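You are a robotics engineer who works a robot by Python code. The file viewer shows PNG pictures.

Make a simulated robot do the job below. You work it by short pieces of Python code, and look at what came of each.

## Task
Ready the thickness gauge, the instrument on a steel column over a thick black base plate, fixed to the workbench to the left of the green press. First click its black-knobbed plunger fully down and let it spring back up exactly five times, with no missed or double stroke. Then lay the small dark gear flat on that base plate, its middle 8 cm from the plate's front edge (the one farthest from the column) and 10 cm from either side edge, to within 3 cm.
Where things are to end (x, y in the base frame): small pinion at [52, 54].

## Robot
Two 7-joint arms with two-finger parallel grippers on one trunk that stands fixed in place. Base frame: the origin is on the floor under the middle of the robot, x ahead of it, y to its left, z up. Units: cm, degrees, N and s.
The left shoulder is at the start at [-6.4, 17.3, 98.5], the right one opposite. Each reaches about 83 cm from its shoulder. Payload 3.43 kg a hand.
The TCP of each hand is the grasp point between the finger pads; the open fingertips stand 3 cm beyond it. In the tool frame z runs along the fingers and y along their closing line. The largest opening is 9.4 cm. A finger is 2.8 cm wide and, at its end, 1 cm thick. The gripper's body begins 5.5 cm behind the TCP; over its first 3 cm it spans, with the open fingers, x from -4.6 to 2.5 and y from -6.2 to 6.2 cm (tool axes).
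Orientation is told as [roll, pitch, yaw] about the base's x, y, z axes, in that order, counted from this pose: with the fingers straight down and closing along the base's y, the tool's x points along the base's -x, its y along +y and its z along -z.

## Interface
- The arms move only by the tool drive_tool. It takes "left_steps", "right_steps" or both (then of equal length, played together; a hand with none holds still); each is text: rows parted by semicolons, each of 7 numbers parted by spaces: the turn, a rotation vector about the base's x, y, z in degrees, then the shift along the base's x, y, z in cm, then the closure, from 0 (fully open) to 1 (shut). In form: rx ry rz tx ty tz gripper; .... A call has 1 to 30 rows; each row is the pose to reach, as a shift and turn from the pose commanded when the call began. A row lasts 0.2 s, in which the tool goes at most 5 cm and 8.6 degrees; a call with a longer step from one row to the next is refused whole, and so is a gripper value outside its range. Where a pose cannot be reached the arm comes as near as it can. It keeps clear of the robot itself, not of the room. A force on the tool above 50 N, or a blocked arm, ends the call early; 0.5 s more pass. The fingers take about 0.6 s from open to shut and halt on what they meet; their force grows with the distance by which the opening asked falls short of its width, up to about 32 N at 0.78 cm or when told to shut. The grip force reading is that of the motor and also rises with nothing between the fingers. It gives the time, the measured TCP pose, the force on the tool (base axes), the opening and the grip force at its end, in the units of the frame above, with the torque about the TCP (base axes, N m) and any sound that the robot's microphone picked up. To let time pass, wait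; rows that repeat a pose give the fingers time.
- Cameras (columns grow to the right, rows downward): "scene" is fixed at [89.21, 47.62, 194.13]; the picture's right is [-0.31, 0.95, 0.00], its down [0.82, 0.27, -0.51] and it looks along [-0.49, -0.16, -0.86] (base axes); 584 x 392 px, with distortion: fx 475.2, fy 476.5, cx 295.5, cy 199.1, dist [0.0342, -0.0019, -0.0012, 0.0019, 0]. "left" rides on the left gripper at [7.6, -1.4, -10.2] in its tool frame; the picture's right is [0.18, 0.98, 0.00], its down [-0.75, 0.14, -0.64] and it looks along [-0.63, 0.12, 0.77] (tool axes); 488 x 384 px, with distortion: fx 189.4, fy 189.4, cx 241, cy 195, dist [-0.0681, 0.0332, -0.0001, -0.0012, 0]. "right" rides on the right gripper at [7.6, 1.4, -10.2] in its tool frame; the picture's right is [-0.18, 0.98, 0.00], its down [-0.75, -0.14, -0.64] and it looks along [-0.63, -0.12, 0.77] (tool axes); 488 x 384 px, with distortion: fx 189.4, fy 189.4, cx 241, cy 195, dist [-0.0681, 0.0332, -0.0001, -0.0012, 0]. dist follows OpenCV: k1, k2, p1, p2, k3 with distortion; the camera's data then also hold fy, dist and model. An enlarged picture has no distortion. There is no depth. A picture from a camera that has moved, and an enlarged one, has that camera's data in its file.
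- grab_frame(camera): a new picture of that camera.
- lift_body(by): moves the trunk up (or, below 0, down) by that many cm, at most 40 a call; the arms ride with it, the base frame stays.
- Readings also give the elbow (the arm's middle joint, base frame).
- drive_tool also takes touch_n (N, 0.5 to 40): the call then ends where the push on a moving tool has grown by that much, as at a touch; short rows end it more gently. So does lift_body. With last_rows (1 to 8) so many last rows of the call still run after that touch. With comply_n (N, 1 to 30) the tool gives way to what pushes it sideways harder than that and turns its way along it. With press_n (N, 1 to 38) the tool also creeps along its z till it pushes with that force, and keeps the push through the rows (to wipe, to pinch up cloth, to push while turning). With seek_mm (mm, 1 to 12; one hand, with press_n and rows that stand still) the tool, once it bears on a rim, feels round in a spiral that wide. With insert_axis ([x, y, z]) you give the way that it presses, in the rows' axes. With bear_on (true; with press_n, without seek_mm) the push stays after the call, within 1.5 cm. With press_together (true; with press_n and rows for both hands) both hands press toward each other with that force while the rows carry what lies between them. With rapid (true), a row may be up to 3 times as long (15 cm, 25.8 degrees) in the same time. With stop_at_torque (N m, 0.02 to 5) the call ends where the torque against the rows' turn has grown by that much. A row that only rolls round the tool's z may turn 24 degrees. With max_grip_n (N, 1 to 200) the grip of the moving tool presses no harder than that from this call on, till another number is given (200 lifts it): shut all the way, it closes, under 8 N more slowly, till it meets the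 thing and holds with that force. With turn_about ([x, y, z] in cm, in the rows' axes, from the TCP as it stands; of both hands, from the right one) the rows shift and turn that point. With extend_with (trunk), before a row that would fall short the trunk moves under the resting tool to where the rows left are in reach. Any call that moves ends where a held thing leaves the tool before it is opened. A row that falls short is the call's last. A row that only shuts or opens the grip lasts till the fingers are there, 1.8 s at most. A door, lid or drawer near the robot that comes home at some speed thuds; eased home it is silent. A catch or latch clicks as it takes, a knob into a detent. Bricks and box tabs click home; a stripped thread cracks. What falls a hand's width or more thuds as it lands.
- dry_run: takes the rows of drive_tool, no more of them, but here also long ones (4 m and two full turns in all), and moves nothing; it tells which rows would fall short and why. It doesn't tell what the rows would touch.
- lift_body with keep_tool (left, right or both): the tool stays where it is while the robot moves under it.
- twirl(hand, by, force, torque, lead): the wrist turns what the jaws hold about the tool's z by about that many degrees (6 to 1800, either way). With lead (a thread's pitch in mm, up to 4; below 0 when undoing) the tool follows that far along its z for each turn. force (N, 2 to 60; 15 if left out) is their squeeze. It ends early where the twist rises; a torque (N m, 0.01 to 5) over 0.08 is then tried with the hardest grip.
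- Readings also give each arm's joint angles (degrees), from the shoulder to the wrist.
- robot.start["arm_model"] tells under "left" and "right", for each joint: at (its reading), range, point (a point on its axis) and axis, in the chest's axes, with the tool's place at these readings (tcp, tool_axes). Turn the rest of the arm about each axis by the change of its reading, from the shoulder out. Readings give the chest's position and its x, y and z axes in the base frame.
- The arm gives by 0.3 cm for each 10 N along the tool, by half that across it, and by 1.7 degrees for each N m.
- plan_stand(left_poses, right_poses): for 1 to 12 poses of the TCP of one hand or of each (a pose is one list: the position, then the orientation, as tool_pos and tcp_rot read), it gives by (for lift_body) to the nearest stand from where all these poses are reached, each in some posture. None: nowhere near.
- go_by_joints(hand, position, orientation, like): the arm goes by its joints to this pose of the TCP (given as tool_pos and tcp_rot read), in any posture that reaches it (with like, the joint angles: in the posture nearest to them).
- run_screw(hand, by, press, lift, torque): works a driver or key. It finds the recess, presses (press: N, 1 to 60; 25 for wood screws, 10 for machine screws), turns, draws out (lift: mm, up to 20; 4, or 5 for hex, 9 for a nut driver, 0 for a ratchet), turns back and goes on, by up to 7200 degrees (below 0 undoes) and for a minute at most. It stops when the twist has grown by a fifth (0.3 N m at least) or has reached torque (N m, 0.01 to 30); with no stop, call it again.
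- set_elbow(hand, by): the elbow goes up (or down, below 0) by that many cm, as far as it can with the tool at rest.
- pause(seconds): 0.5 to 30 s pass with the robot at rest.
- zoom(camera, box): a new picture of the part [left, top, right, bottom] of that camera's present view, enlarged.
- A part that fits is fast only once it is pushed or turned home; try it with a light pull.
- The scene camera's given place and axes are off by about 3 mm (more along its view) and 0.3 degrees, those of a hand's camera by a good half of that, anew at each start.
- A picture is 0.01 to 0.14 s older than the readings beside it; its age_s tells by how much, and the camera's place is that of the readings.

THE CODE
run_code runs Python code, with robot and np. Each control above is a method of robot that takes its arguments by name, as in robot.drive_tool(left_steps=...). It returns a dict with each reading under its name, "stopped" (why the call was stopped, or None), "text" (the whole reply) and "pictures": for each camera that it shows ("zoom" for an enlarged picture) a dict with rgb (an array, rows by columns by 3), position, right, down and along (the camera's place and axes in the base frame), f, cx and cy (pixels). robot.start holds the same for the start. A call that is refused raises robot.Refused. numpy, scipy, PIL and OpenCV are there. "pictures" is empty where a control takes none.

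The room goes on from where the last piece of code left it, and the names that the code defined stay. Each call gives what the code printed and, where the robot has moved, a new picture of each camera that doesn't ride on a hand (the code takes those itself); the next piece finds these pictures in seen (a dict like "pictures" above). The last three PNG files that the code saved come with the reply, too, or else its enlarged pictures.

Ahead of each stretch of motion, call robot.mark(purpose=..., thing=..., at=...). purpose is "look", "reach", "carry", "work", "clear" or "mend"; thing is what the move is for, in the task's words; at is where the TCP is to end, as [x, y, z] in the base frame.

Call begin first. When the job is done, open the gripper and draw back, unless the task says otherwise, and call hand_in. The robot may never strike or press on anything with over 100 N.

Request:
begin()

```text
The code runs in /workdir/runs/start0.
time: 0.0
left_tool_pos: [2.23, 43.26, 120.13]
left_tcp_rot: [0.0, 0.0, 0.1]
left_wrist_force: [-0.3, -0.9, 0.4]
left_moment: [-0.03, 0.02, 0.0]
left_finger_gap: 9.39
left_grasp_force: 0.0
left_joint angles: [53.5, -30.7, -7.2, 86.2, -5.6, 102.4, -64.3]
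left_elbow: [-9.59, 17.61, 130.63]
right_tool_pos: [28.55, -17.31, 119.97]
right_tcp_rot: [-0.1, 0.1, 0.0]
right_wrist_force: [-0.5, 0.0, -0.1]
right_moment: [-0.03, 0.0, 0.02]
right_finger_gap: 9.41
right_grasp_force: 0.0
right_joint angles: [-23.5, 2.3, 6.7, 70.9, -23.2, 107.6, 21.7]
right_elbow: [2.59, -26.07, 128.52]
trunk travel left (down, up): [-26.3, 7.2]
chest position: [-9.36, -0.0, 99.06]
chest axes: [[0.9878, 0.0, -0.1555], [0.0, 1.0, 0.0], [0.1555, 0.0, 0.9878]]
at 0 s; pictures: scene
```

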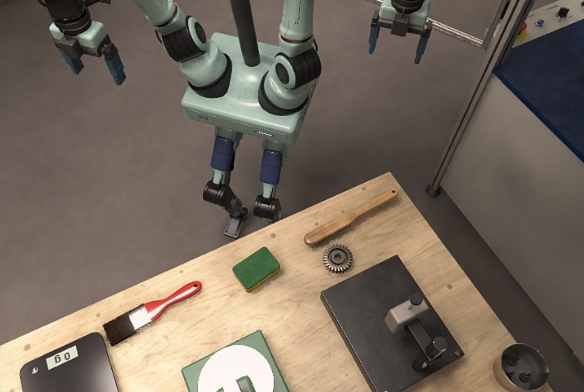

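```python
from PIL import Image
print(robot.start.keys())
print(robot.start['arm_model'])
p=robot.start['pictures']['scene']
print({k:v for k,v in p.items() if k!='rgb'})
def save(pic,name,scale=1):
    im=Image.fromarray(pic['rgb'])
    if scale!=1: im=im.resize((int(im.width*scale),int(im.height*scale)),Image.LANCZOS)
    im.save(name)
save(p,'s0.png',2)
z1=robot.zoom(camera='scene',box=[300,230,480,392])['pictures']['zoom']
print({k:v for k,v in z1.items() if k!='rgb'}, z1['rgb'].shape)
save(z1,'z1.png',2)
z2=robot.zoom(camera='scene',box=[305,230,375,290])['pictures']['zoom']
save(z2,'z2.png',2)
```

```text
dict_keys(['stopped', 'text', 'time', 'left_tool_pos', 'left_tcp_rot', 'left_wrist_force', 'left_moment', 'left_finger_gap', 'left_grasp_force', 'left_joint angles', 'left_elbow', 'right_tool_pos', 'right_tcp_rot', 'right_wrist_force', 'right_moment', 'right_finger_gap', 'right_grasp_force', 'right_joint angles', 'right_elbow', 'trunk travel left (down, up)', 'chest position', 'chest axes', 'pictures', 'arm_model'])
{'left': {'at': [53.54, -30.73, -7.18, 86.24, -5.63, 102.36, -64.28], 'range': [[-129.0, 129.0], [-84.0, 118.0], [-147.0, 147.0], [2.0, 147.0], [-164.0, 164.0], [-115.0, 115.0], [-172.0, 172.0]], 'point': [[3.0, 11.92, -14.85], [3.0, 17.34, 0.0], [0.06, 16.46, 9.17], [-5.35, 17.55, 31.34], [-2.85, 25.4, 37.29], [4.95, 43.21, 42.9], [6.04, 43.21, 35.99]], 'axis': [[0.0, 0.3429, 0.9394], [-0.8042, 0.5583, -0.2038], [0.3037, 0.0913, -0.9484], [-0.8618, 0.4508, -0.2326], [-0.3855, -0.8801, -0.2774], [-0.89, 0.4339, -0.1401], [-0.1555, 0.0, 0.9879]], 'slides': [False, False, False, False, False, False, False], 'tcp': [8.14, 43.21, 22.65], 'tool_axes': [[-0.9879, 0.0, -0.1555], [0.0, 1.0, 0.0], [0.1555, 0.0, -0.9879]]}, 'right': {'at': [-23.55, 2.32, 6.71,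 70.85, -23.2, 107.62, 21.72], 'range': [[-129.0, 129.0], [-84.0, 118.0], [-147.0, 147.0], [2.0, 147.0], [-164.0, 164.0], [-115.0, 115.0], [-172.0, 172.0]], 'point': [[3.0, -11.92, -14.85], [3.0, -17.34, 0.0], [3.36, -20.51, 9.13], [7.26, -26.17, 30.92], [14.26, -24.48, 38.09], [31.01, -17.35, 46.93], [32.1, -17.34, 40.02]], 'axis': [[0.0, 0.3429, -0.9394], [-0.3995, 0.8611, 0.3143], [0.0372, -0.3274, 0.9442], [-0.5038, 0.8098, 0.3007], [0.8275, 0.3525, 0.4371], [-0.3654, 0.9291, -0.0576], [0.156, 0.0001, -0.9878]], 'slides': [False, False, False, False, False, False, False], 'tcp': [34.2, -17.34, 26.69], 'tool_axes': [[-0.9878, 0.0002, -0.156], [0.0002, 1.0, 0.0001], [0.156, 0.0001, -0.9878]]}}
{'position': array([ 89.21,  47.62, 194.13]), 'right': array([-0.3097,  0.9508,  0.    ]), 'down': array([ 0.8161,  0.2658, -0.5132]), 'along': array([-0.4879, -0.1589, -0.8583]), 'f': 475.2, 'cx': 295.5, 'cy': 199.1, 'fy': 476.5, 'dist': array([ 0.0342, -0.0019, -0.0012,  0.0019,  0.    ]), 'model': 'radial', 'age_s': 0.027}
{'position': array([ 89.21,  47.62, 194.13]), 'right': array([-0.3097,  0.9508,  0.    ]), 'down': array([ 0.8161,  0.2658, -0.5132]), 'along': array([-0.4879, -0.1589, -0.8583]), 'f': 1156.0, 'cx': 63.9, 'cy': -74.7, 'age_s': 0.027} (391, 584, 3)
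at 0 s; pictures: s0.png, z1.png, z2.png
```

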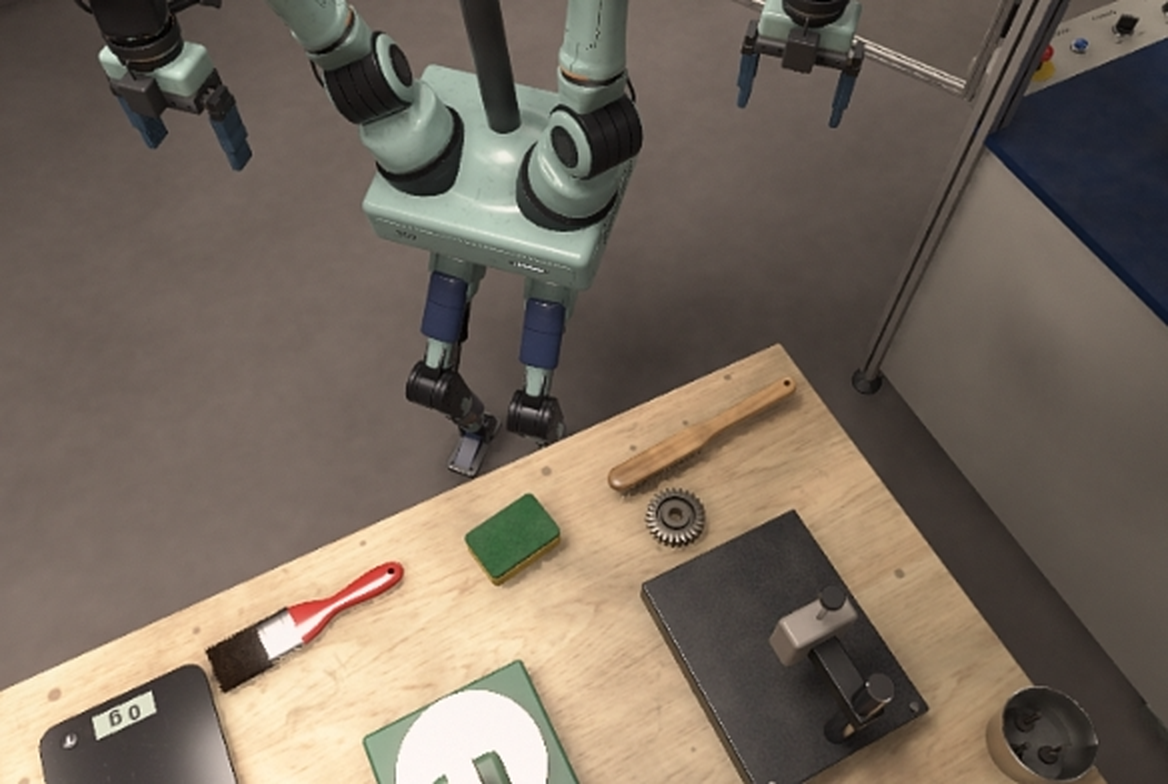

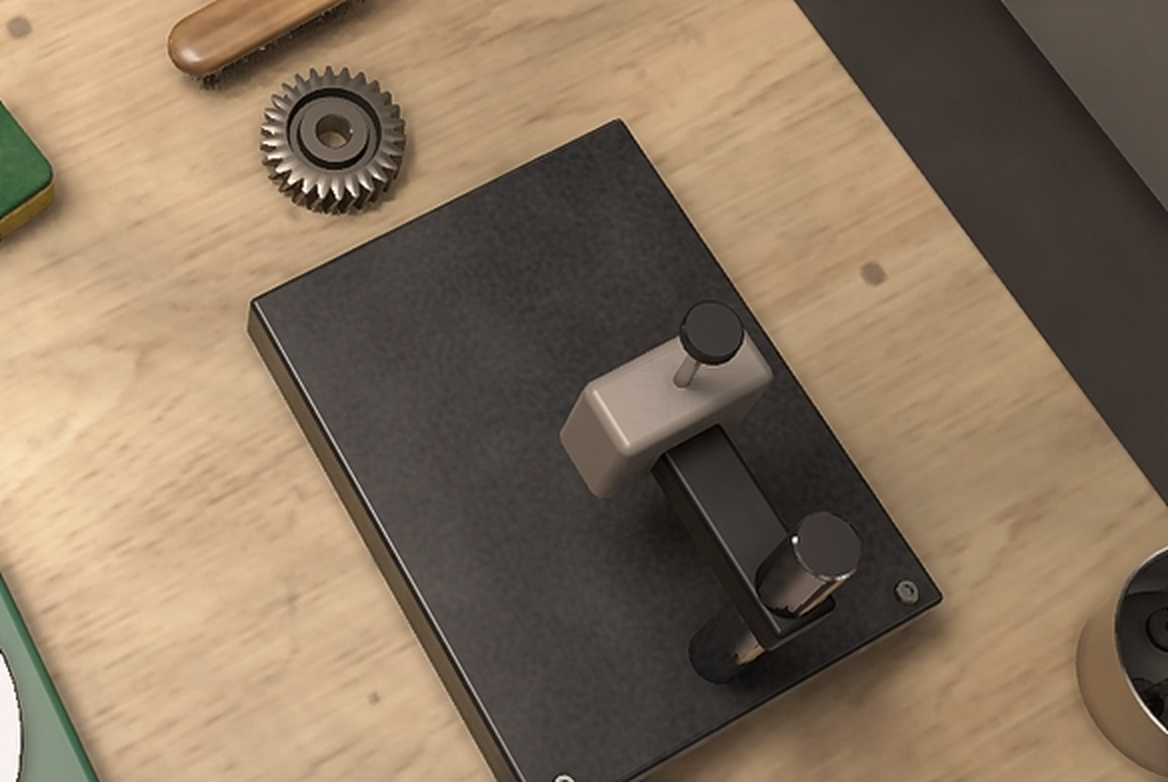

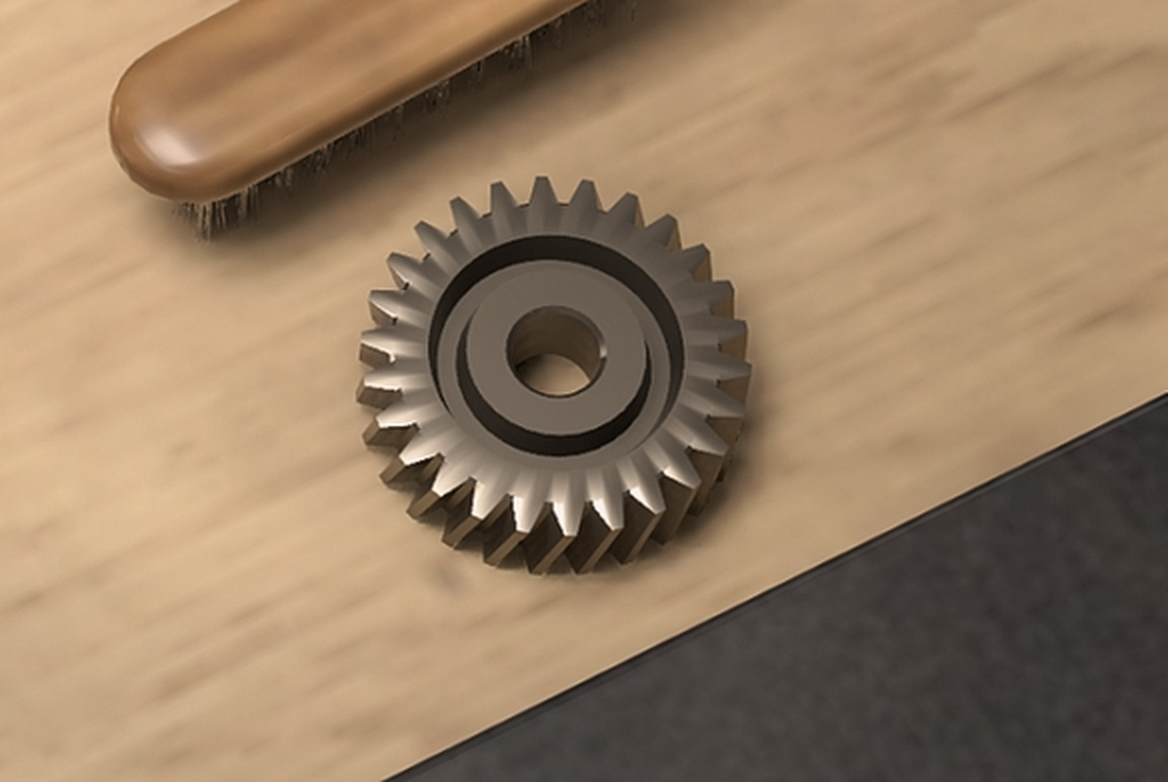

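```python
import cv2
def ray(p,u,v):
    if 'dist' in p and p.get('dist') is not None:
        K=np.array([[p['f'],0,p['cx']],[0,p.get('fy',p['f']),p['cy']],[0,0,1]])
        x,y=cv2.undistortPoints(np.array([[[u,v]]],float),K,np.array(p['dist'],float))[0,0]
    else:
        x=(u-p['cx'])/p['f']; y=(v-p['cy'])/p['f']
    d=np.array(p['right'])*x+np.array(p['down'])*y+np.array(p['along'])
    return np.array(p['position'],float), d/np.linalg.norm(d)
def onz(p,u,v,z):
    o,d=ray(p,u,v); return o+d*(z-o[2])/d[2]
def proj(p,P):
    P=np.array(P,float)-np.array(p['position'])
    c=np.array([P@p['right'],P@p['down'],P@p['along']])
    if 'dist' in p and p.get('dist') is not None:
        K=np.array([[p['f'],0,p['cx']],[0,p.get('fy',p['f']),p['cy']],[0,0,1]])
        return cv2.projectPoints(c[None],np.zeros(3),np.zeros(3),K,np.array(p['dist'],float))[0][0,0]
    return np.array([p['cx']+p['f']*c[0]/c[2],p['cy']+p['f']*c[1]/c[2]])
def tri(rs):
    A=np.zeros((3,3));b=np.zeros(3)
    for o,d in rs:
        M=np.eye(3)-np.outer(d,d);A+=M;b+=M@o
    P=np.linalg.solve(A,b)
    return P,[np.linalg.norm(np.cross(P-o,d)) for o,d in rs]
for z in [70,75,78,80,82,85,90]:
    A=onz(z1,252/2,301/2,z);B=onz(z1,620/2,119/2,z);C=onz(z1,942/2,597/2,z)
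    print(z,A.round(1),B.round(1),C.round(1),np.linalg.norm(A-B).round(2),np.linalg.norm(C-B).round(2))
l0=robot.grab_frame(camera='left')['pictures']['left']
r0=robot.grab_frame(camera='right')['pictures']['right']
save(l0,'l0.png',2);save(r0,'r0.png',2)
z3=robot.zoom(camera='scene',box=[375,280,465,380])['pictures']['zoom']
save(z3,'z3.png',2)
```

```text
70 [44.4 40.4 70. ] [27.1 57.7 70. ] [48.8 79.3 70. ] 24.5 30.64
75 [46.3 40.7 75. ] [29.6 57.3 75. ] [50.4 78.1 75. ] 23.51 29.4
78 [47.3 40.8 78. ] [31.1 57.  78. ] [51.4 77.3 78. ] 22.92 28.66
80 [48.1 40.9 80. ] [32.1 56.9 80. ] [52.  76.8 80. ] 22.52 28.17
82 [48.8 41.1 82. ] [33.1 56.7 82. ] [52.7 76.3 82. ] 22.13 27.68
85 [49.9 41.2 85. ] [34.6 56.5 85. ] [53.7 75.5 85. ] 21.54 26.94
90 [51.7 41.5 90. ] [37.1 56.1 90. ] [55.3 74.2 90. ] 20.55 25.7
at 0 s; pictures: l0.png, r0.png, z3.png
```

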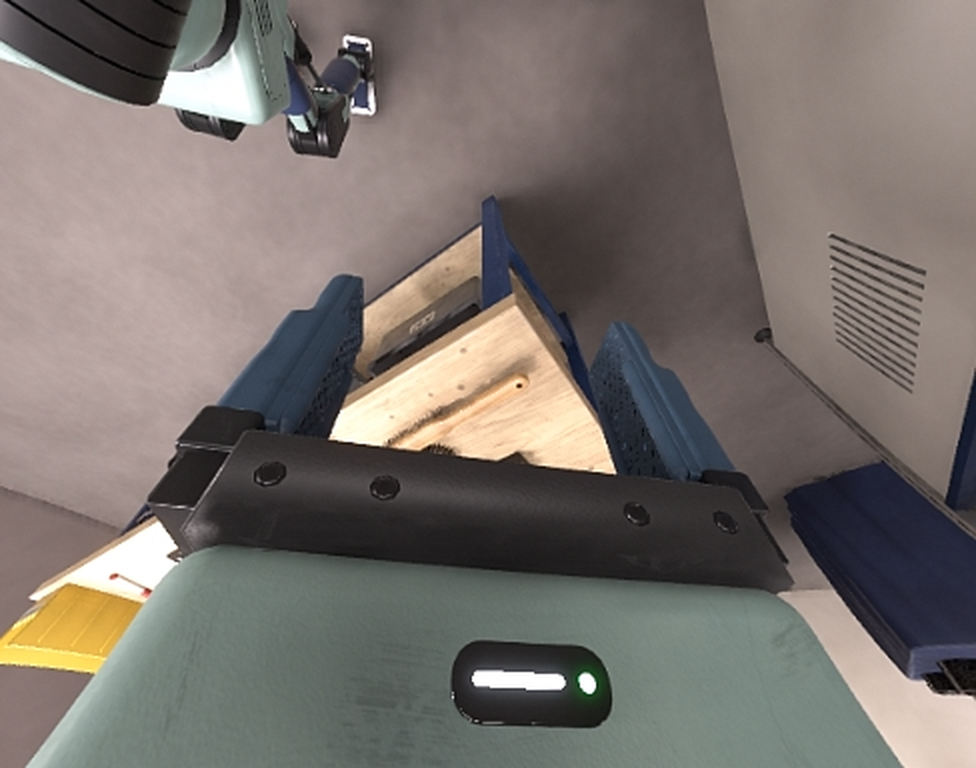

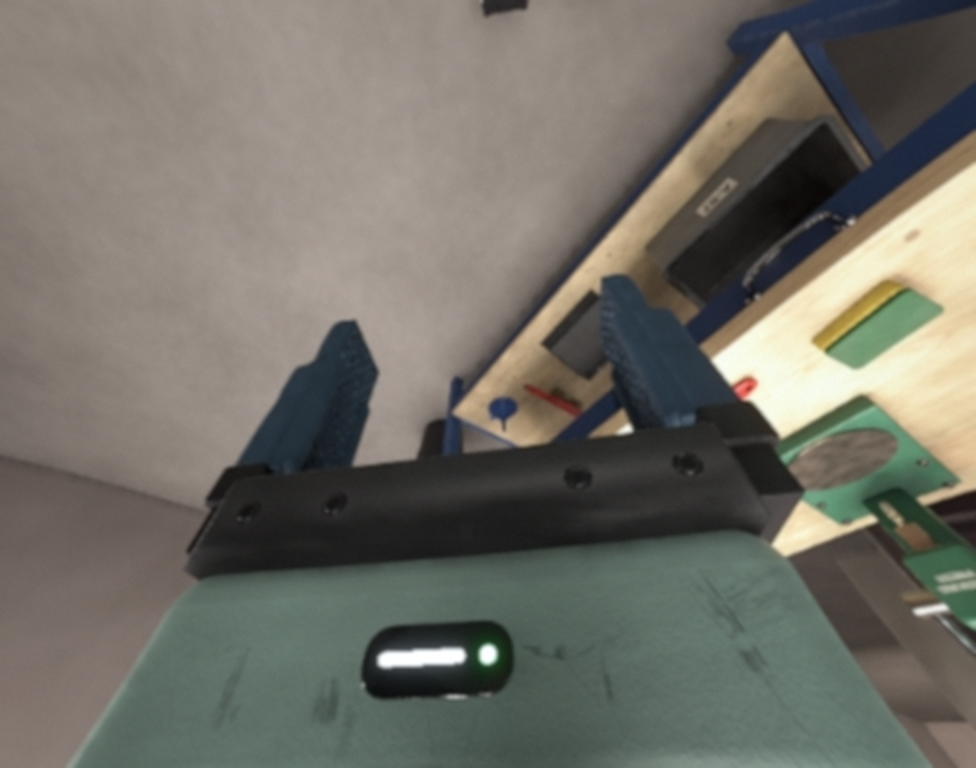

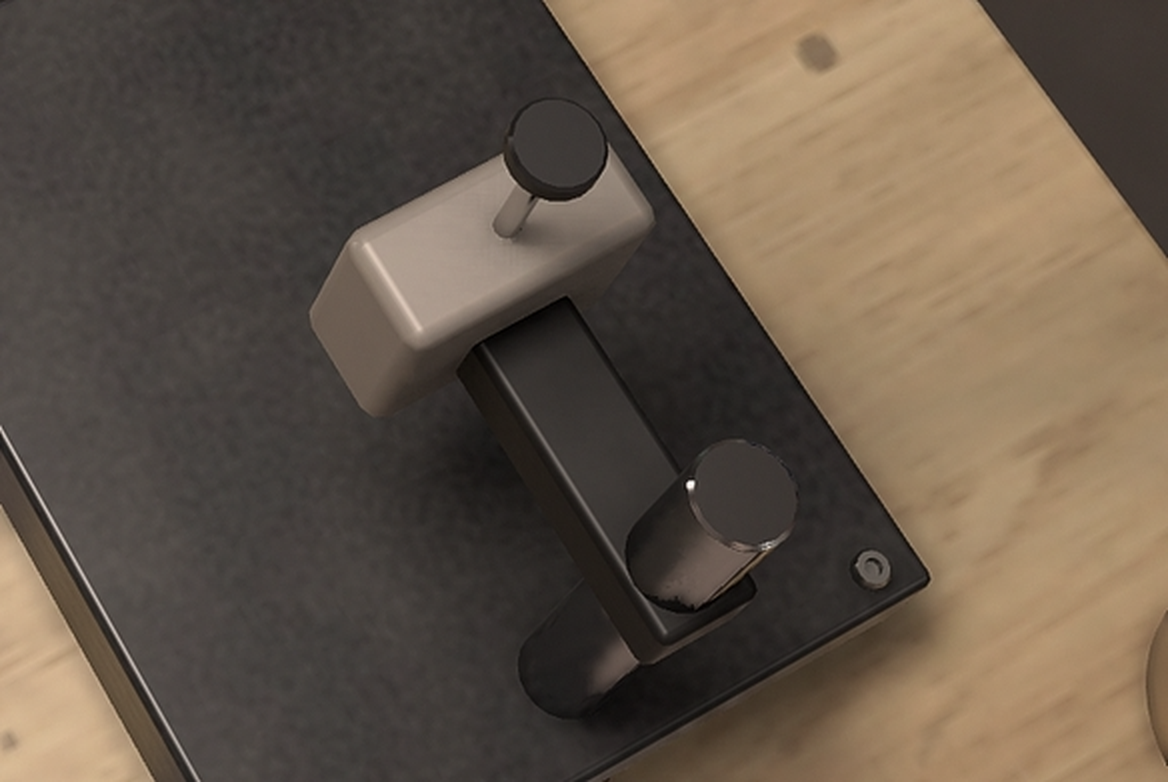

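```python
zl=robot.zoom(camera='left',box=[180,135,310,240])['pictures']['zoom']
save(zl,'zl.png',2)
z4=robot.zoom(camera='scene',box=[300,160,430,270])['pictures']['zoom']
save(z4,'z4.png',2)
z5=robot.zoom(camera='scene',box=[380,285,440,340])['pictures']['zoom']
save(z5,'z5.png',2)
```

```text
at 0 s; pictures: zl.png, z4.png, z5.png
```

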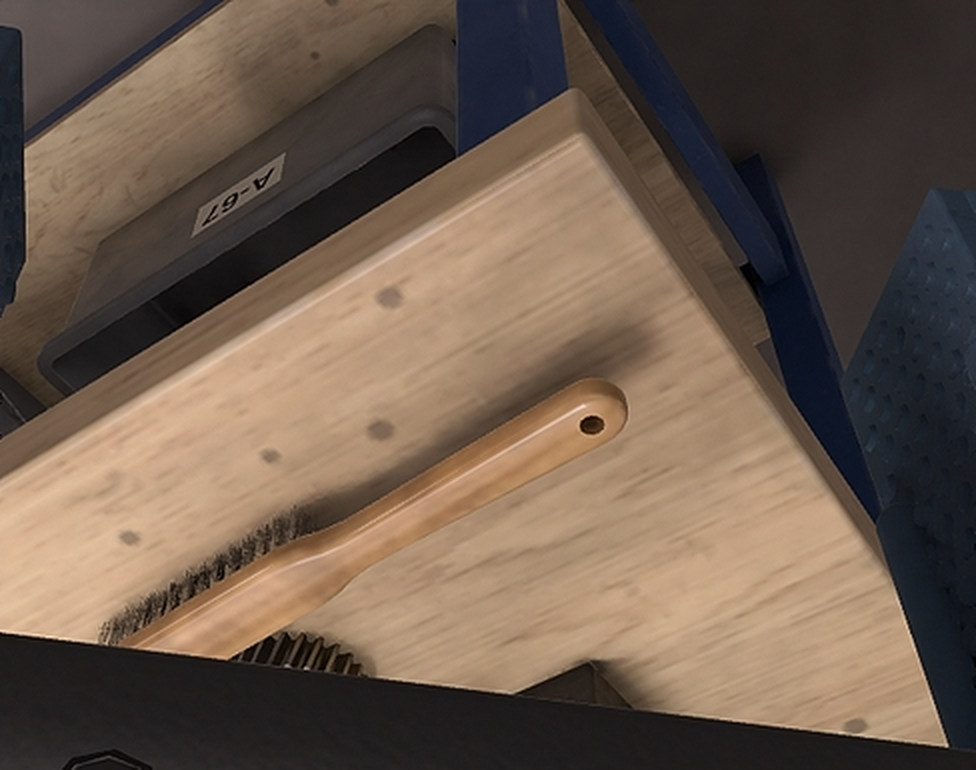

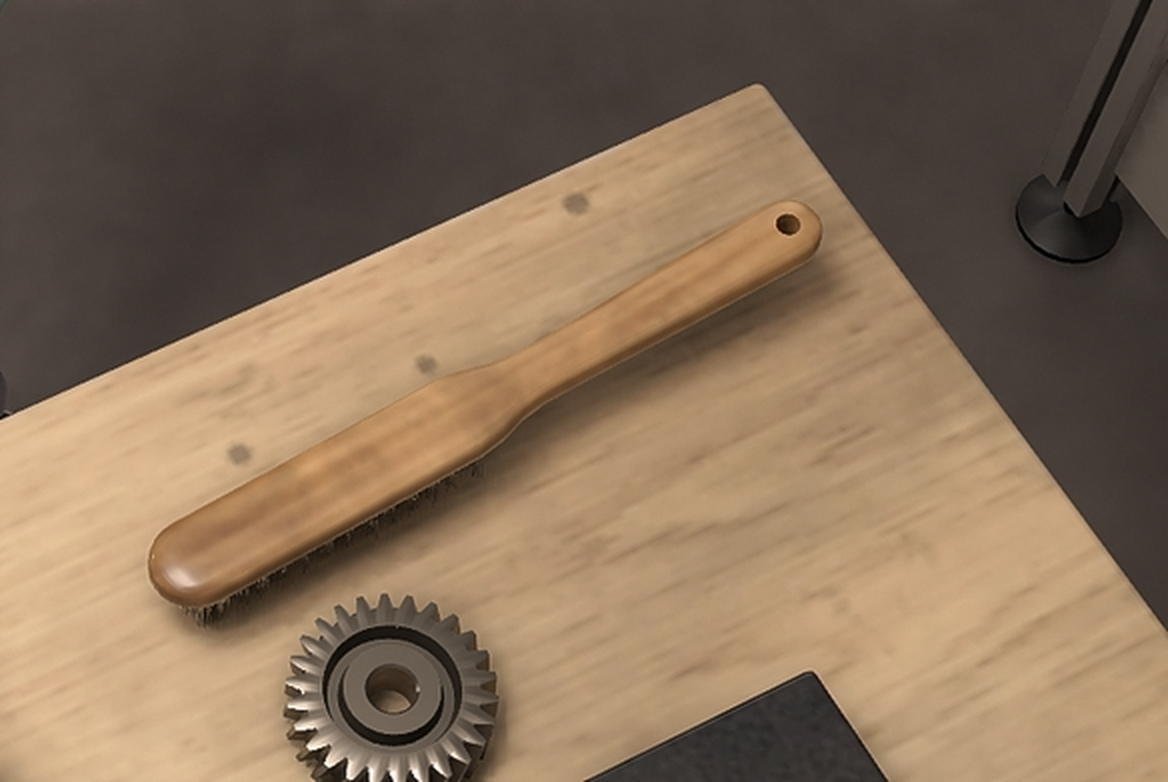

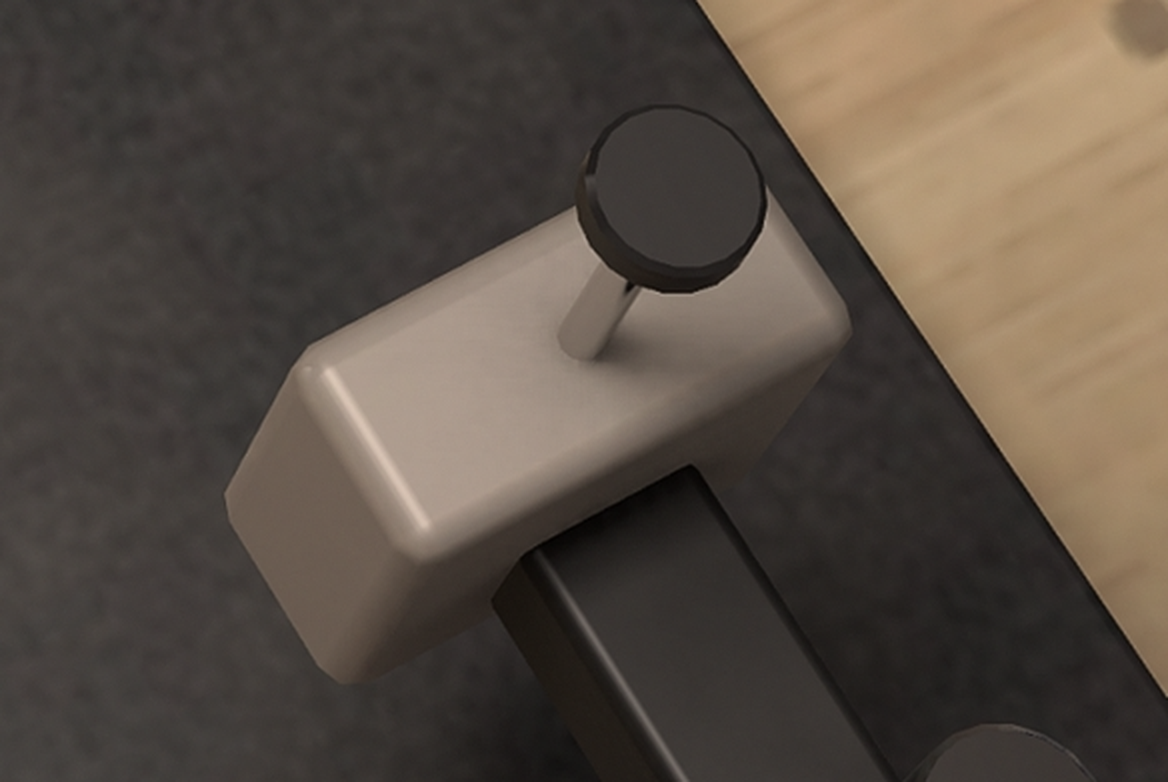

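```python
for n,a,b in [('corner',(760,84),(581,134)),('knot1',(576,204),(388,296)),('knot2',(426,364),(269,456)),('knot3',(239,454),(129,538)),('hole',(788,224),(592,425))]:
    P,e=tri([ray(z4,a[0]/2,a[1]/2),ray(zl,b[0]/2,b[1]/2)]);print(n,P.round(2),np.round(e,2))
for z in [92,92.5,93,93.5]:
    A=onz(z1,252/2,301/2,z);B=onz(z1,620/2,119/2,z);C=onz(z1,942/2,597/2,z)
    print(z,A.round(1),B.round(1),C.round(1),np.linalg.norm(A-B).round(2),np.linalg.norm(C-B).round(2))
    M=(A+B)/2; n=(B-A)/np.linalg.norm(B-A); f=(C-B)/np.linalg.norm(C-B)
    n2=np.array([-f[1],f[0],0])
    def onmid(p,u,v):
        o,d=ray(p,u,v); return o+d*((M-o)@n2)/(d@n2)
    print('  target',(M+8*f).round(1),'ang',np.degrees(np.arctan2(f[1],f[0])),np.degrees(np.arctan2(n[1],n[0])))
    print('  knob',onmid(z5,679/2,188/2).round(1),'stem foot',onmid(z5,581/2,340/2).round(1),'col top',onmid(z3,744/2,492/2).round(1),'col foot',onmid(z3,570/2,668/2).round(1))
```

```text
corner [14.38 49.47 90.04] [0.13 0.13]
knot1 [21.68 44.27 90.15] [0.15 0.15]
knot2 [29.82 40.87 90.2 ] [0.16 0.16]
knot3 [35.29 35.68 90.19] [0.19 0.19]
hole [22.84 51.61 94.26] [0.18 0.18]
92 [52.4 41.6 92. ] [38.1 55.9 92. ] [55.9 73.7 92. ] 20.15 25.21
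  target [50.9 54.4 92. ] ang 45.01842281365607 135.0120155431831
  knob [ 55.7  59.2 112.8] stem foot [ 55.7  59.2 106.8] col top [ 61.4  64.9 110.4] col foot [61.4 65.  92.7]
92.5 [52.6 41.7 92.5] [38.4 55.9 92.5] [56.1 73.6 92.5] 20.06 25.09
  target [51.1 54.4 92.5] ang 45.01842281365607 135.01201554318314
  knob [ 55.9  59.2 113.2] stem foot [ 55.9  59.2 107.2] col top [ 61.5  64.8 110.8] col foot [61.6 64.9 93.2]
93 [52.7 41.7 93. ] [38.6 55.8 93. ] [56.3 73.5 93. ] 19.96 24.96
  target [51.3 54.4 93. ] ang 45.018422813656066 135.0120155431831
  knob [ 56.   59.1 113.6] stem foot [ 56.   59.1 107.7] col top [ 61.6  64.7 111.2] col foot [61.7 64.8 93.7]
93.5 [52.9 41.7 93.5] [38.9 55.8 93.5] [56.4 73.3 93.5] 19.86 24.84
  target [51.6 54.4 93.5] ang 45.0184228136561 135.01201554318314
  knob [ 56.2  59.  114. ] stem foot [ 56.2  59.  108.1] col top [ 61.8  64.6 111.6] col foot [61.8 64.7 94.2]
at 0 s; pictures: none, as the robot has not moved
```

```python
from scipy.spatial.transform import Rotation as Rot, Slerp
R0=np.diag([-1.,1,-1])
def Rof(rpy): return Rot.from_euler('xyz',rpy,degrees=True)
def axes(rpy): return Rof(rpy).as_matrix()@R0
print('knob dia',np.linalg.norm(onz(z5,586/2,180/2,113.4)-onz(z5,768/2,200/2,113.4)))
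for z in [91.5,92,92.5]:
    print('gear',onz(z2,557/2,350/2,z).round(2), np.linalg.norm(onz(z2,361/2,335/2,z)-onz(z2,751/2,372/2,z)))
print('head',[onz(z5,u/2,v/2,107.5).round(1) for u,v in [(300,350),(418,565),(855,315)]])
print('brush',[onz(z4,u/2,v/2,93.8).round(1) for u,v in [(150,560),(205,608),(480,458),(540,405),(820,250)]])
knob=np.array([56,59.1,113.5])
for pitch in [-30,-45,-55,-60,-70,-80]:
  for yaw in [35,45]:
    rpy=[0,pitch,yaw];A=axes(rpy)
    tcp=knob-A@np.array([1.0,0,3])
    r=robot.plan_stand(left_poses=[list(tcp+[0,0,2])+rpy,list(tcp-[0,0,4])+rpy])
    print(pitch,yaw,tcp.round(1),r['text'])
for pitch in [0,-15,-25,-35,-45]:
    rpy=[0,pitch,45];A=axes(rpy)
    r=robot.plan_stand(left_poses=[list(np.array([51.5,54.3,94])-A@np.array([0,0,2]))+rpy])
    print('place',pitch,r['text'])
```

```text
knob dia 2.2236567879166818
gear [42.74 42.94 91.5 ] 6.992327029001736
gear [42.97 42.97 92.  ] 6.958261321952131
gear [43.2  42.99 92.5 ] 6.924195614902525
head [array([ 57.2,  55.7, 107.5]), array([ 59.5,  57.7, 107.5]), array([ 54.5,  62.5, 107.5])]
brush [array([41.8, 34.3, 93.8]), array([42.9, 36.5, 93.8]), array([34.8, 43.6, 93.8]), array([32.2, 45. , 93.8]), array([23.3, 52.7, 93.8])]
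-30 35 [ 55.5  58.7 116.6] by: None
-30 45 [ 55.6  58.7 116.6] by: None
-45 35 [ 54.8  58.3 116.3] by: None
-45 45 [ 55.   58.1 116.3] by: None
-55 35 [ 54.5  58.  116. ] by: None
-55 45 [ 54.7  57.8 116. ] by: None
-60 35 [ 54.3  57.9 115.9] by: None
-60 45 [ 54.5  57.6 115.9] by: None
-70 35 [ 54.   57.7 115.5] by: None
-70 45 [ 54.2  57.3 115.5] by: None
-80 35 [ 53.7  57.5 115. ] by: 0.0
-80 45 [ 54.   57.1 115. ] by: 0.0
place 0 by: None
place -15 by: None
place -25 by: None
place -35 by: 0.0
place -45 by: 0.0
at 0 s; pictures: scene
```

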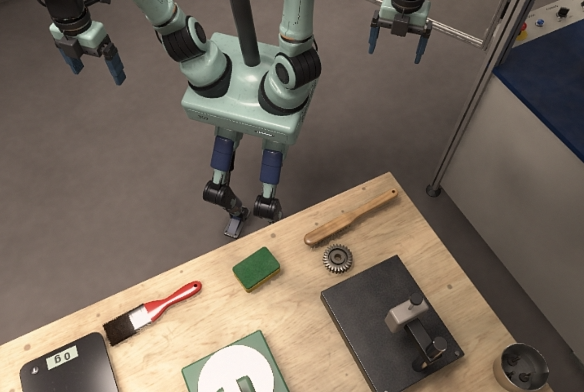

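```python
from scipy.optimize import least_squares
am=robot.start['arm_model']['left']
q_at=np.array(am['at']);pts=np.array(am['point']);axs=np.array(am['axis']);axs/=np.linalg.norm(axs,axis=1)[:,None]
rng=np.array(am['range'])
chestP=np.array(robot.start['chest position']);chestR=np.array(robot.start['chest axes']).T
def fk(q,cP=None,cR=None,full=False):
    cP=chestP if cP is None else cP; cR=chestR if cR is None else cR
    R=np.eye(3);t=np.zeros(3);J=[]
    for i in range(7):
        J.append(cP+cR@(R@pts[i]+t))
        Ri=Rot.from_rotvec(axs[i]*np.radians(q[i]-q_at[i])).as_matrix()
        t=t+R@(pts[i]-Ri@pts[i]);R=R@Ri
    P=cP+cR@(R@np.array(am['tcp'])+t);A=cR@R@np.array(am['tool_axes']).T
    return (P,A,np.array(J)) if full else (P,A)
P,A,J=fk(q_at,full=True);print(P,A.round(2),J.round(1))
def ik(P,rpy,q0,w=0.003):
    At=axes(rpy)
    def f(q):
        p,a=fk(q)
        return np.r_[p-P,np.degrees(Rot.from_matrix(a@At.T).as_rotvec())*0.3,(q-q0)*w]
    s=least_squares(f,np.clip(q0,rng[:,0]+.1,rng[:,1]-.1),bounds=(rng[:,0],rng[:,1]))
    return s.x,np.linalg.norm(s.fun[:6])
for pitch in [-55,-60,-65,-70,-75,-80,-85]:
    rpy=[0,pitch,36];A=axes(rpy)
    for dz in [2,0,-3]:
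        tcp=knob-A@np.array([1.0,0,3])+[0,0,dz]
        q,e=ik(tcp,rpy,q_at);print(pitch,dz,q.round(0),round(e,2))
for pitch in [-20,-25,-30,-35,-45]:
    rpy=[0,pitch,40];A=axes(rpy)
    q,e=ik(np.array([51.5,54.3,94.3])-A@np.array([0,0,2]),rpy,q_at);print('place',pitch,q.round(0),round(e,2))
    q,e=ik(np.array([43,43,91.3])-A@np.array([0,0,2]),rpy,q_at);print('  pick',pitch,q.round(0),round(e,2))
cur=np.array(robot.start['left_tool_pos'])
for pitch in [-55,-60,-65,-70,-75]:
    rpy=[0,pitch,36];A=axes(rpy);tcp=knob-A@np.array([1.0,0,3])+[0,0,2]
    row=' '.join('%.2f'%x for x in np.r_[Rof(rpy).as_rotvec(degrees=True),tcp-cur,1])
    print(pitch,robot.dry_run(left_steps=row)['text'])
```

```text
[  2.202767  43.21     120.1679  ] [[-1.  0. -0.]
 [ 0.  1.  0.]
 [ 0.  0. -1.]] [[ -8.7  11.9  83.9]
 [ -6.4  17.3  98.6]
 [ -7.9  16.5 108.1]
 [ -9.8  17.6 130.8]
 [ -6.4  25.4 136.3]
 [  2.2  43.2 140.7]
 [  2.2  43.2 133.7]]
-55 2 [ 19.  38. -12.  13. -10.  53.   4.] 1.43
-55 0 [ 20.  39. -12.  13.  -9.  53.   4.] 0.78
-55 -3 [ 19.  37. -14.  22.  -9.  48.   5.] 0.01
-60 2 [ 19.  38. -13.  14. -10.  51.   5.] 0.17
-60 0 [ 16.  32. -15.  30. -11.  41.   7.] 0.01
-60 -3 [ 14.  29. -19.  42. -10.  32.   8.] 0.01
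-65 2 [ 13.  28. -19.  38. -12.  33.   9.] 0.01
-65 0 [ 11.  27. -23.  45. -11.  27.   9.] 0.01
-65 -3 [  7.  27. -30.  52.  -5.  21.   7.] 0.01
-70 2 [  6.  25. -30.  49.  -8.  20.   8.] 0.01
-70 0 [  2.  25. -36.  54.  -1.  16.   5.] 0.01
-70 -3 [ -1.  27. -42.  60.  11.  11.  -4.] 0.01
-75 2 [ -3.  25. -45.  57.  10.  10.  -4.] 0.01
-75 0 [ -4.  26. -46.  61.  19.   6. -11.] 0.01
-75 -3 [ 36.  22.  19.  65. -99.  16.  80.] 0.05
-80 2 [  38.   21.   24.   63. -102.   17.   80.] 0.04
-80 0 [  2.  22. -33.  66.  42.  -5. -41.] 0.02
-80 -3 [ 17.  21. -11.  70.  40. -12. -48.] 0.01
-85 2 [ 18.  19.  -8.  68.  40. -13. -50.] 0.01
-85 0 [ 23.  20.  -2.  70.  33. -16. -45.] 0.01
-85 -3 [ 28.  21.   4.  74.  26. -21. -39.] 0.01
place -20 [ 22.  51. -11.  14.  -7.  77.   9.] 0.61
  pick -20 [ 11.  17.  -7.  86. -28.  45.  33.] 0.01
place -25 [ 19.  42. -14.  34.  -9.  63.  11.] 0.01
  pick -25 [ 11.  15.  -7.  92. -35.  38.  40.] 0.01
place -30 [ 16.  36. -16.  48. -11.  50.  14.] 0.0
  pick -30 [ 11.  13.  -6.  97. -45.  33.  50.] 0.01
place -35 [ 13.  32. -20.  58. -12.  40.  16.] 0.01
  pick -35 [ 13.  12.  -3. 102. -60.  29.  64.] 0.02
place -45 [ -2.  30. -41.  72.  -1.  20.  12.] 0.01
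  pick -45 [ 34.  11.  22. 110. -97.  31.  98.] 0.03
-55 left hand would fall short: row 1 (row 1: the arm is stretched; short by 3.8 cm and 4.0 degrees; the last pose is in reach with the trunk moved by 5.0 cm; with extend_with the robot looks for a place from which the rows are in reach)
-60 every row is in reach
-65 every row is in reach
-70 every row is in reach
-75 every row is in reach
at 0 s; pictures: scene
```

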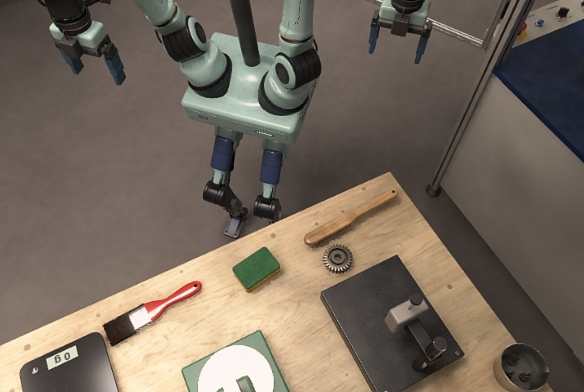

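```python
f1=robot.zoom(camera='scene',box=[355,5,445,70])['pictures']['zoom'];save(f1,'f1.png',2)
f2=robot.zoom(camera='scene',box=[45,25,140,90])['pictures']['zoom'];save(f2,'f2.png',2)
f3=robot.zoom(camera='left',box=[110,115,370,260])['pictures']['zoom'];save(f3,'f3.png',2)
```

```text
at 0 s; pictures: f1.png, f2.png, f3.png
```

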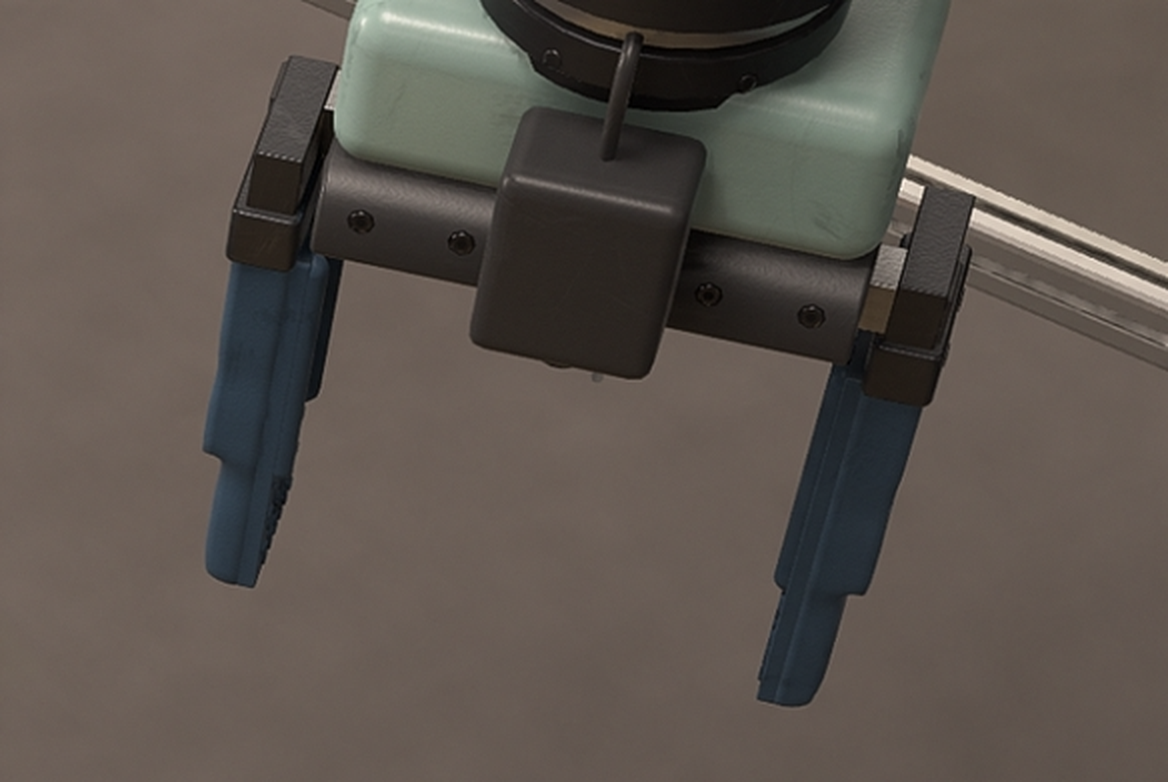

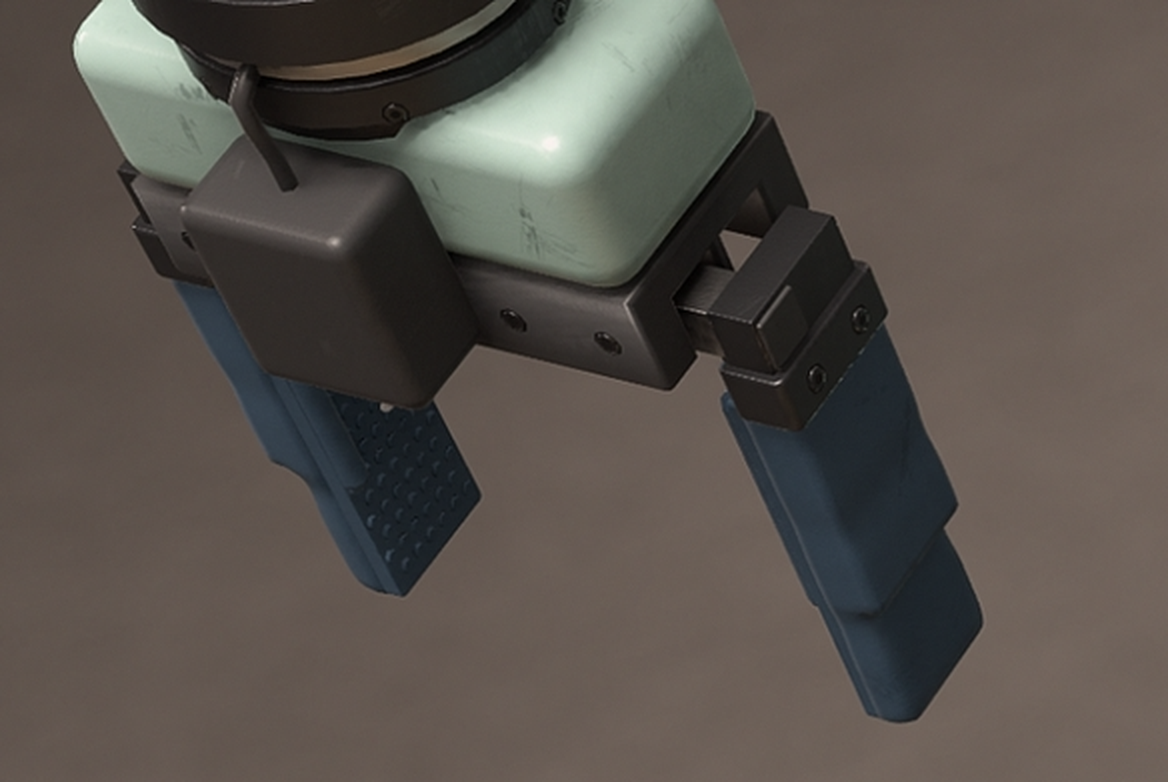

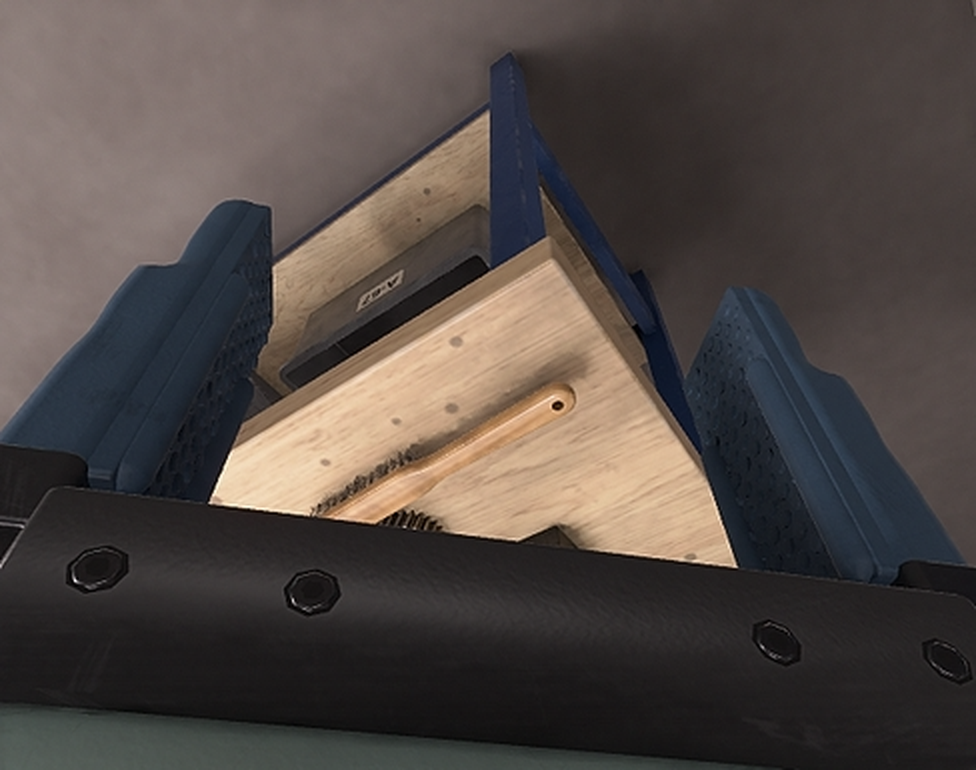

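```python
last=robot.start
def rows_txt(rows): return '; '.join(' '.join('%.3f'%x for x in r) for r in rows)
def state(r=None):
    r=last if r is None else r
    return np.array(r['left_tool_pos'],float),np.array(r['left_tcp_rot'],float)
def ease(t): return t*t*(3-2*t)
def bez(ctrl,s):
    c=[np.array(x,float) for x in ctrl]
    while len(c)>1: c=[a*(1-s)+b*s for a,b in zip(c[:-1],c[1:])]
    return c[0]
def path(P,rpy,g0,g1,n,via=(),rot_span=(0,1),g_span=(0,1)):
    p0,r0=state()
    rv=(Rof(rpy)*Rof(r0).inv()).as_rotvec(degrees=True)
    rows=[]
    for i in range(1,n+1):
        t=i/n;s=ease(t)
        sr=ease(np.clip((t-rot_span[0])/(rot_span[1]-rot_span[0]),0,1))
        sg=np.clip((t-g_span[0])/(g_span[1]-g_span[0]),0,1)
        rows.append(np.r_[rv*sr,bez([p0,*via,P],s)-p0,g0+(g1-g0)*sg])
    return np.array(rows)
def drive(rows,**k):
    global last
    last=robot.drive_tool(left_steps=rows_txt(rows),**k)
    print('\n'.join(l for l in last['text'].split('\n') if not l.startswith('right_')))
    return last
rpyK=[0,-65,36];AK=axes(rpyK);edge=np.array([1.4,0,3.0])
fw=np.array([np.cos(np.radians(36)),np.sin(np.radians(36)),0])
pre=knob-AK@edge-5*fw+[0,0,2.5]
rows=path(pre,rpyK,0,1,18,g_span=(0.3,0.7))
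print(pre,np.linalg.norm(np.diff(rows[:,3:6],axis=0),axis=1).max(),np.linalg.norm(np.diff(rows[:,:3],axis=0),axis=1).max())
d=robot.dry_run(left_steps=rows_txt(rows))['text'];print(d)
if 'every row' in d:
    robot.mark(purpose='reach',thing="the gauge's black-knobbed plunger",at=pre.round(1).tolist())
    drive(rows)
    l1=robot.grab_frame(camera='left')['pictures']['left'];save(l1,'l1.png',2)
    u,v=proj(l1,knob);print(u,v)
    zl1=robot.zoom(camera='left',box=[int(u-60),int(v-65),int(u+60),int(v+35)])['pictures']['zoom'];save(zl1,'zl1.png',2)
    z6=robot.zoom(camera='scene',box=[375,255,445,320])['pictures']['zoom'];save(z6,'z6.png',2)
```

```text
[ 50.23392732  54.91070298 118.53668569] 4.10165259916368 6.082507950090602
every row is in reach
time: 4.2
left_tool_pos: [50.21, 54.73, 118.58]
left_tcp_rot: [0.3, -64.7, 35.7]
left_wrist_force: [0.2, -0.1, 0.2]
left_moment: [0.0, 0.01, 0.01]
left_finger_gap: 0.0
left_grasp_force: 24.5
left_joint angles: [42.1, 15.3, 32.5, 61.0, -58.3, 32.8, 36.4]
left_elbow: [7.41, 33.44, 123.09]
left joints allow a turn about the tool's z of: [210.0, -140.0]
trunk travel left (down, up): [-26.3, 7.2]
chest position: [-9.34, -0.0, 99.1]
chest axes: [[0.9879, 0.0, -0.1553], [0.0, 1.0, 0.0], [0.1553, 0.0, 0.9879]]
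243.67854609799647 120.57086926078792
at 4 s; pictures: scene, l1.png, zl1.png, z6.png
```

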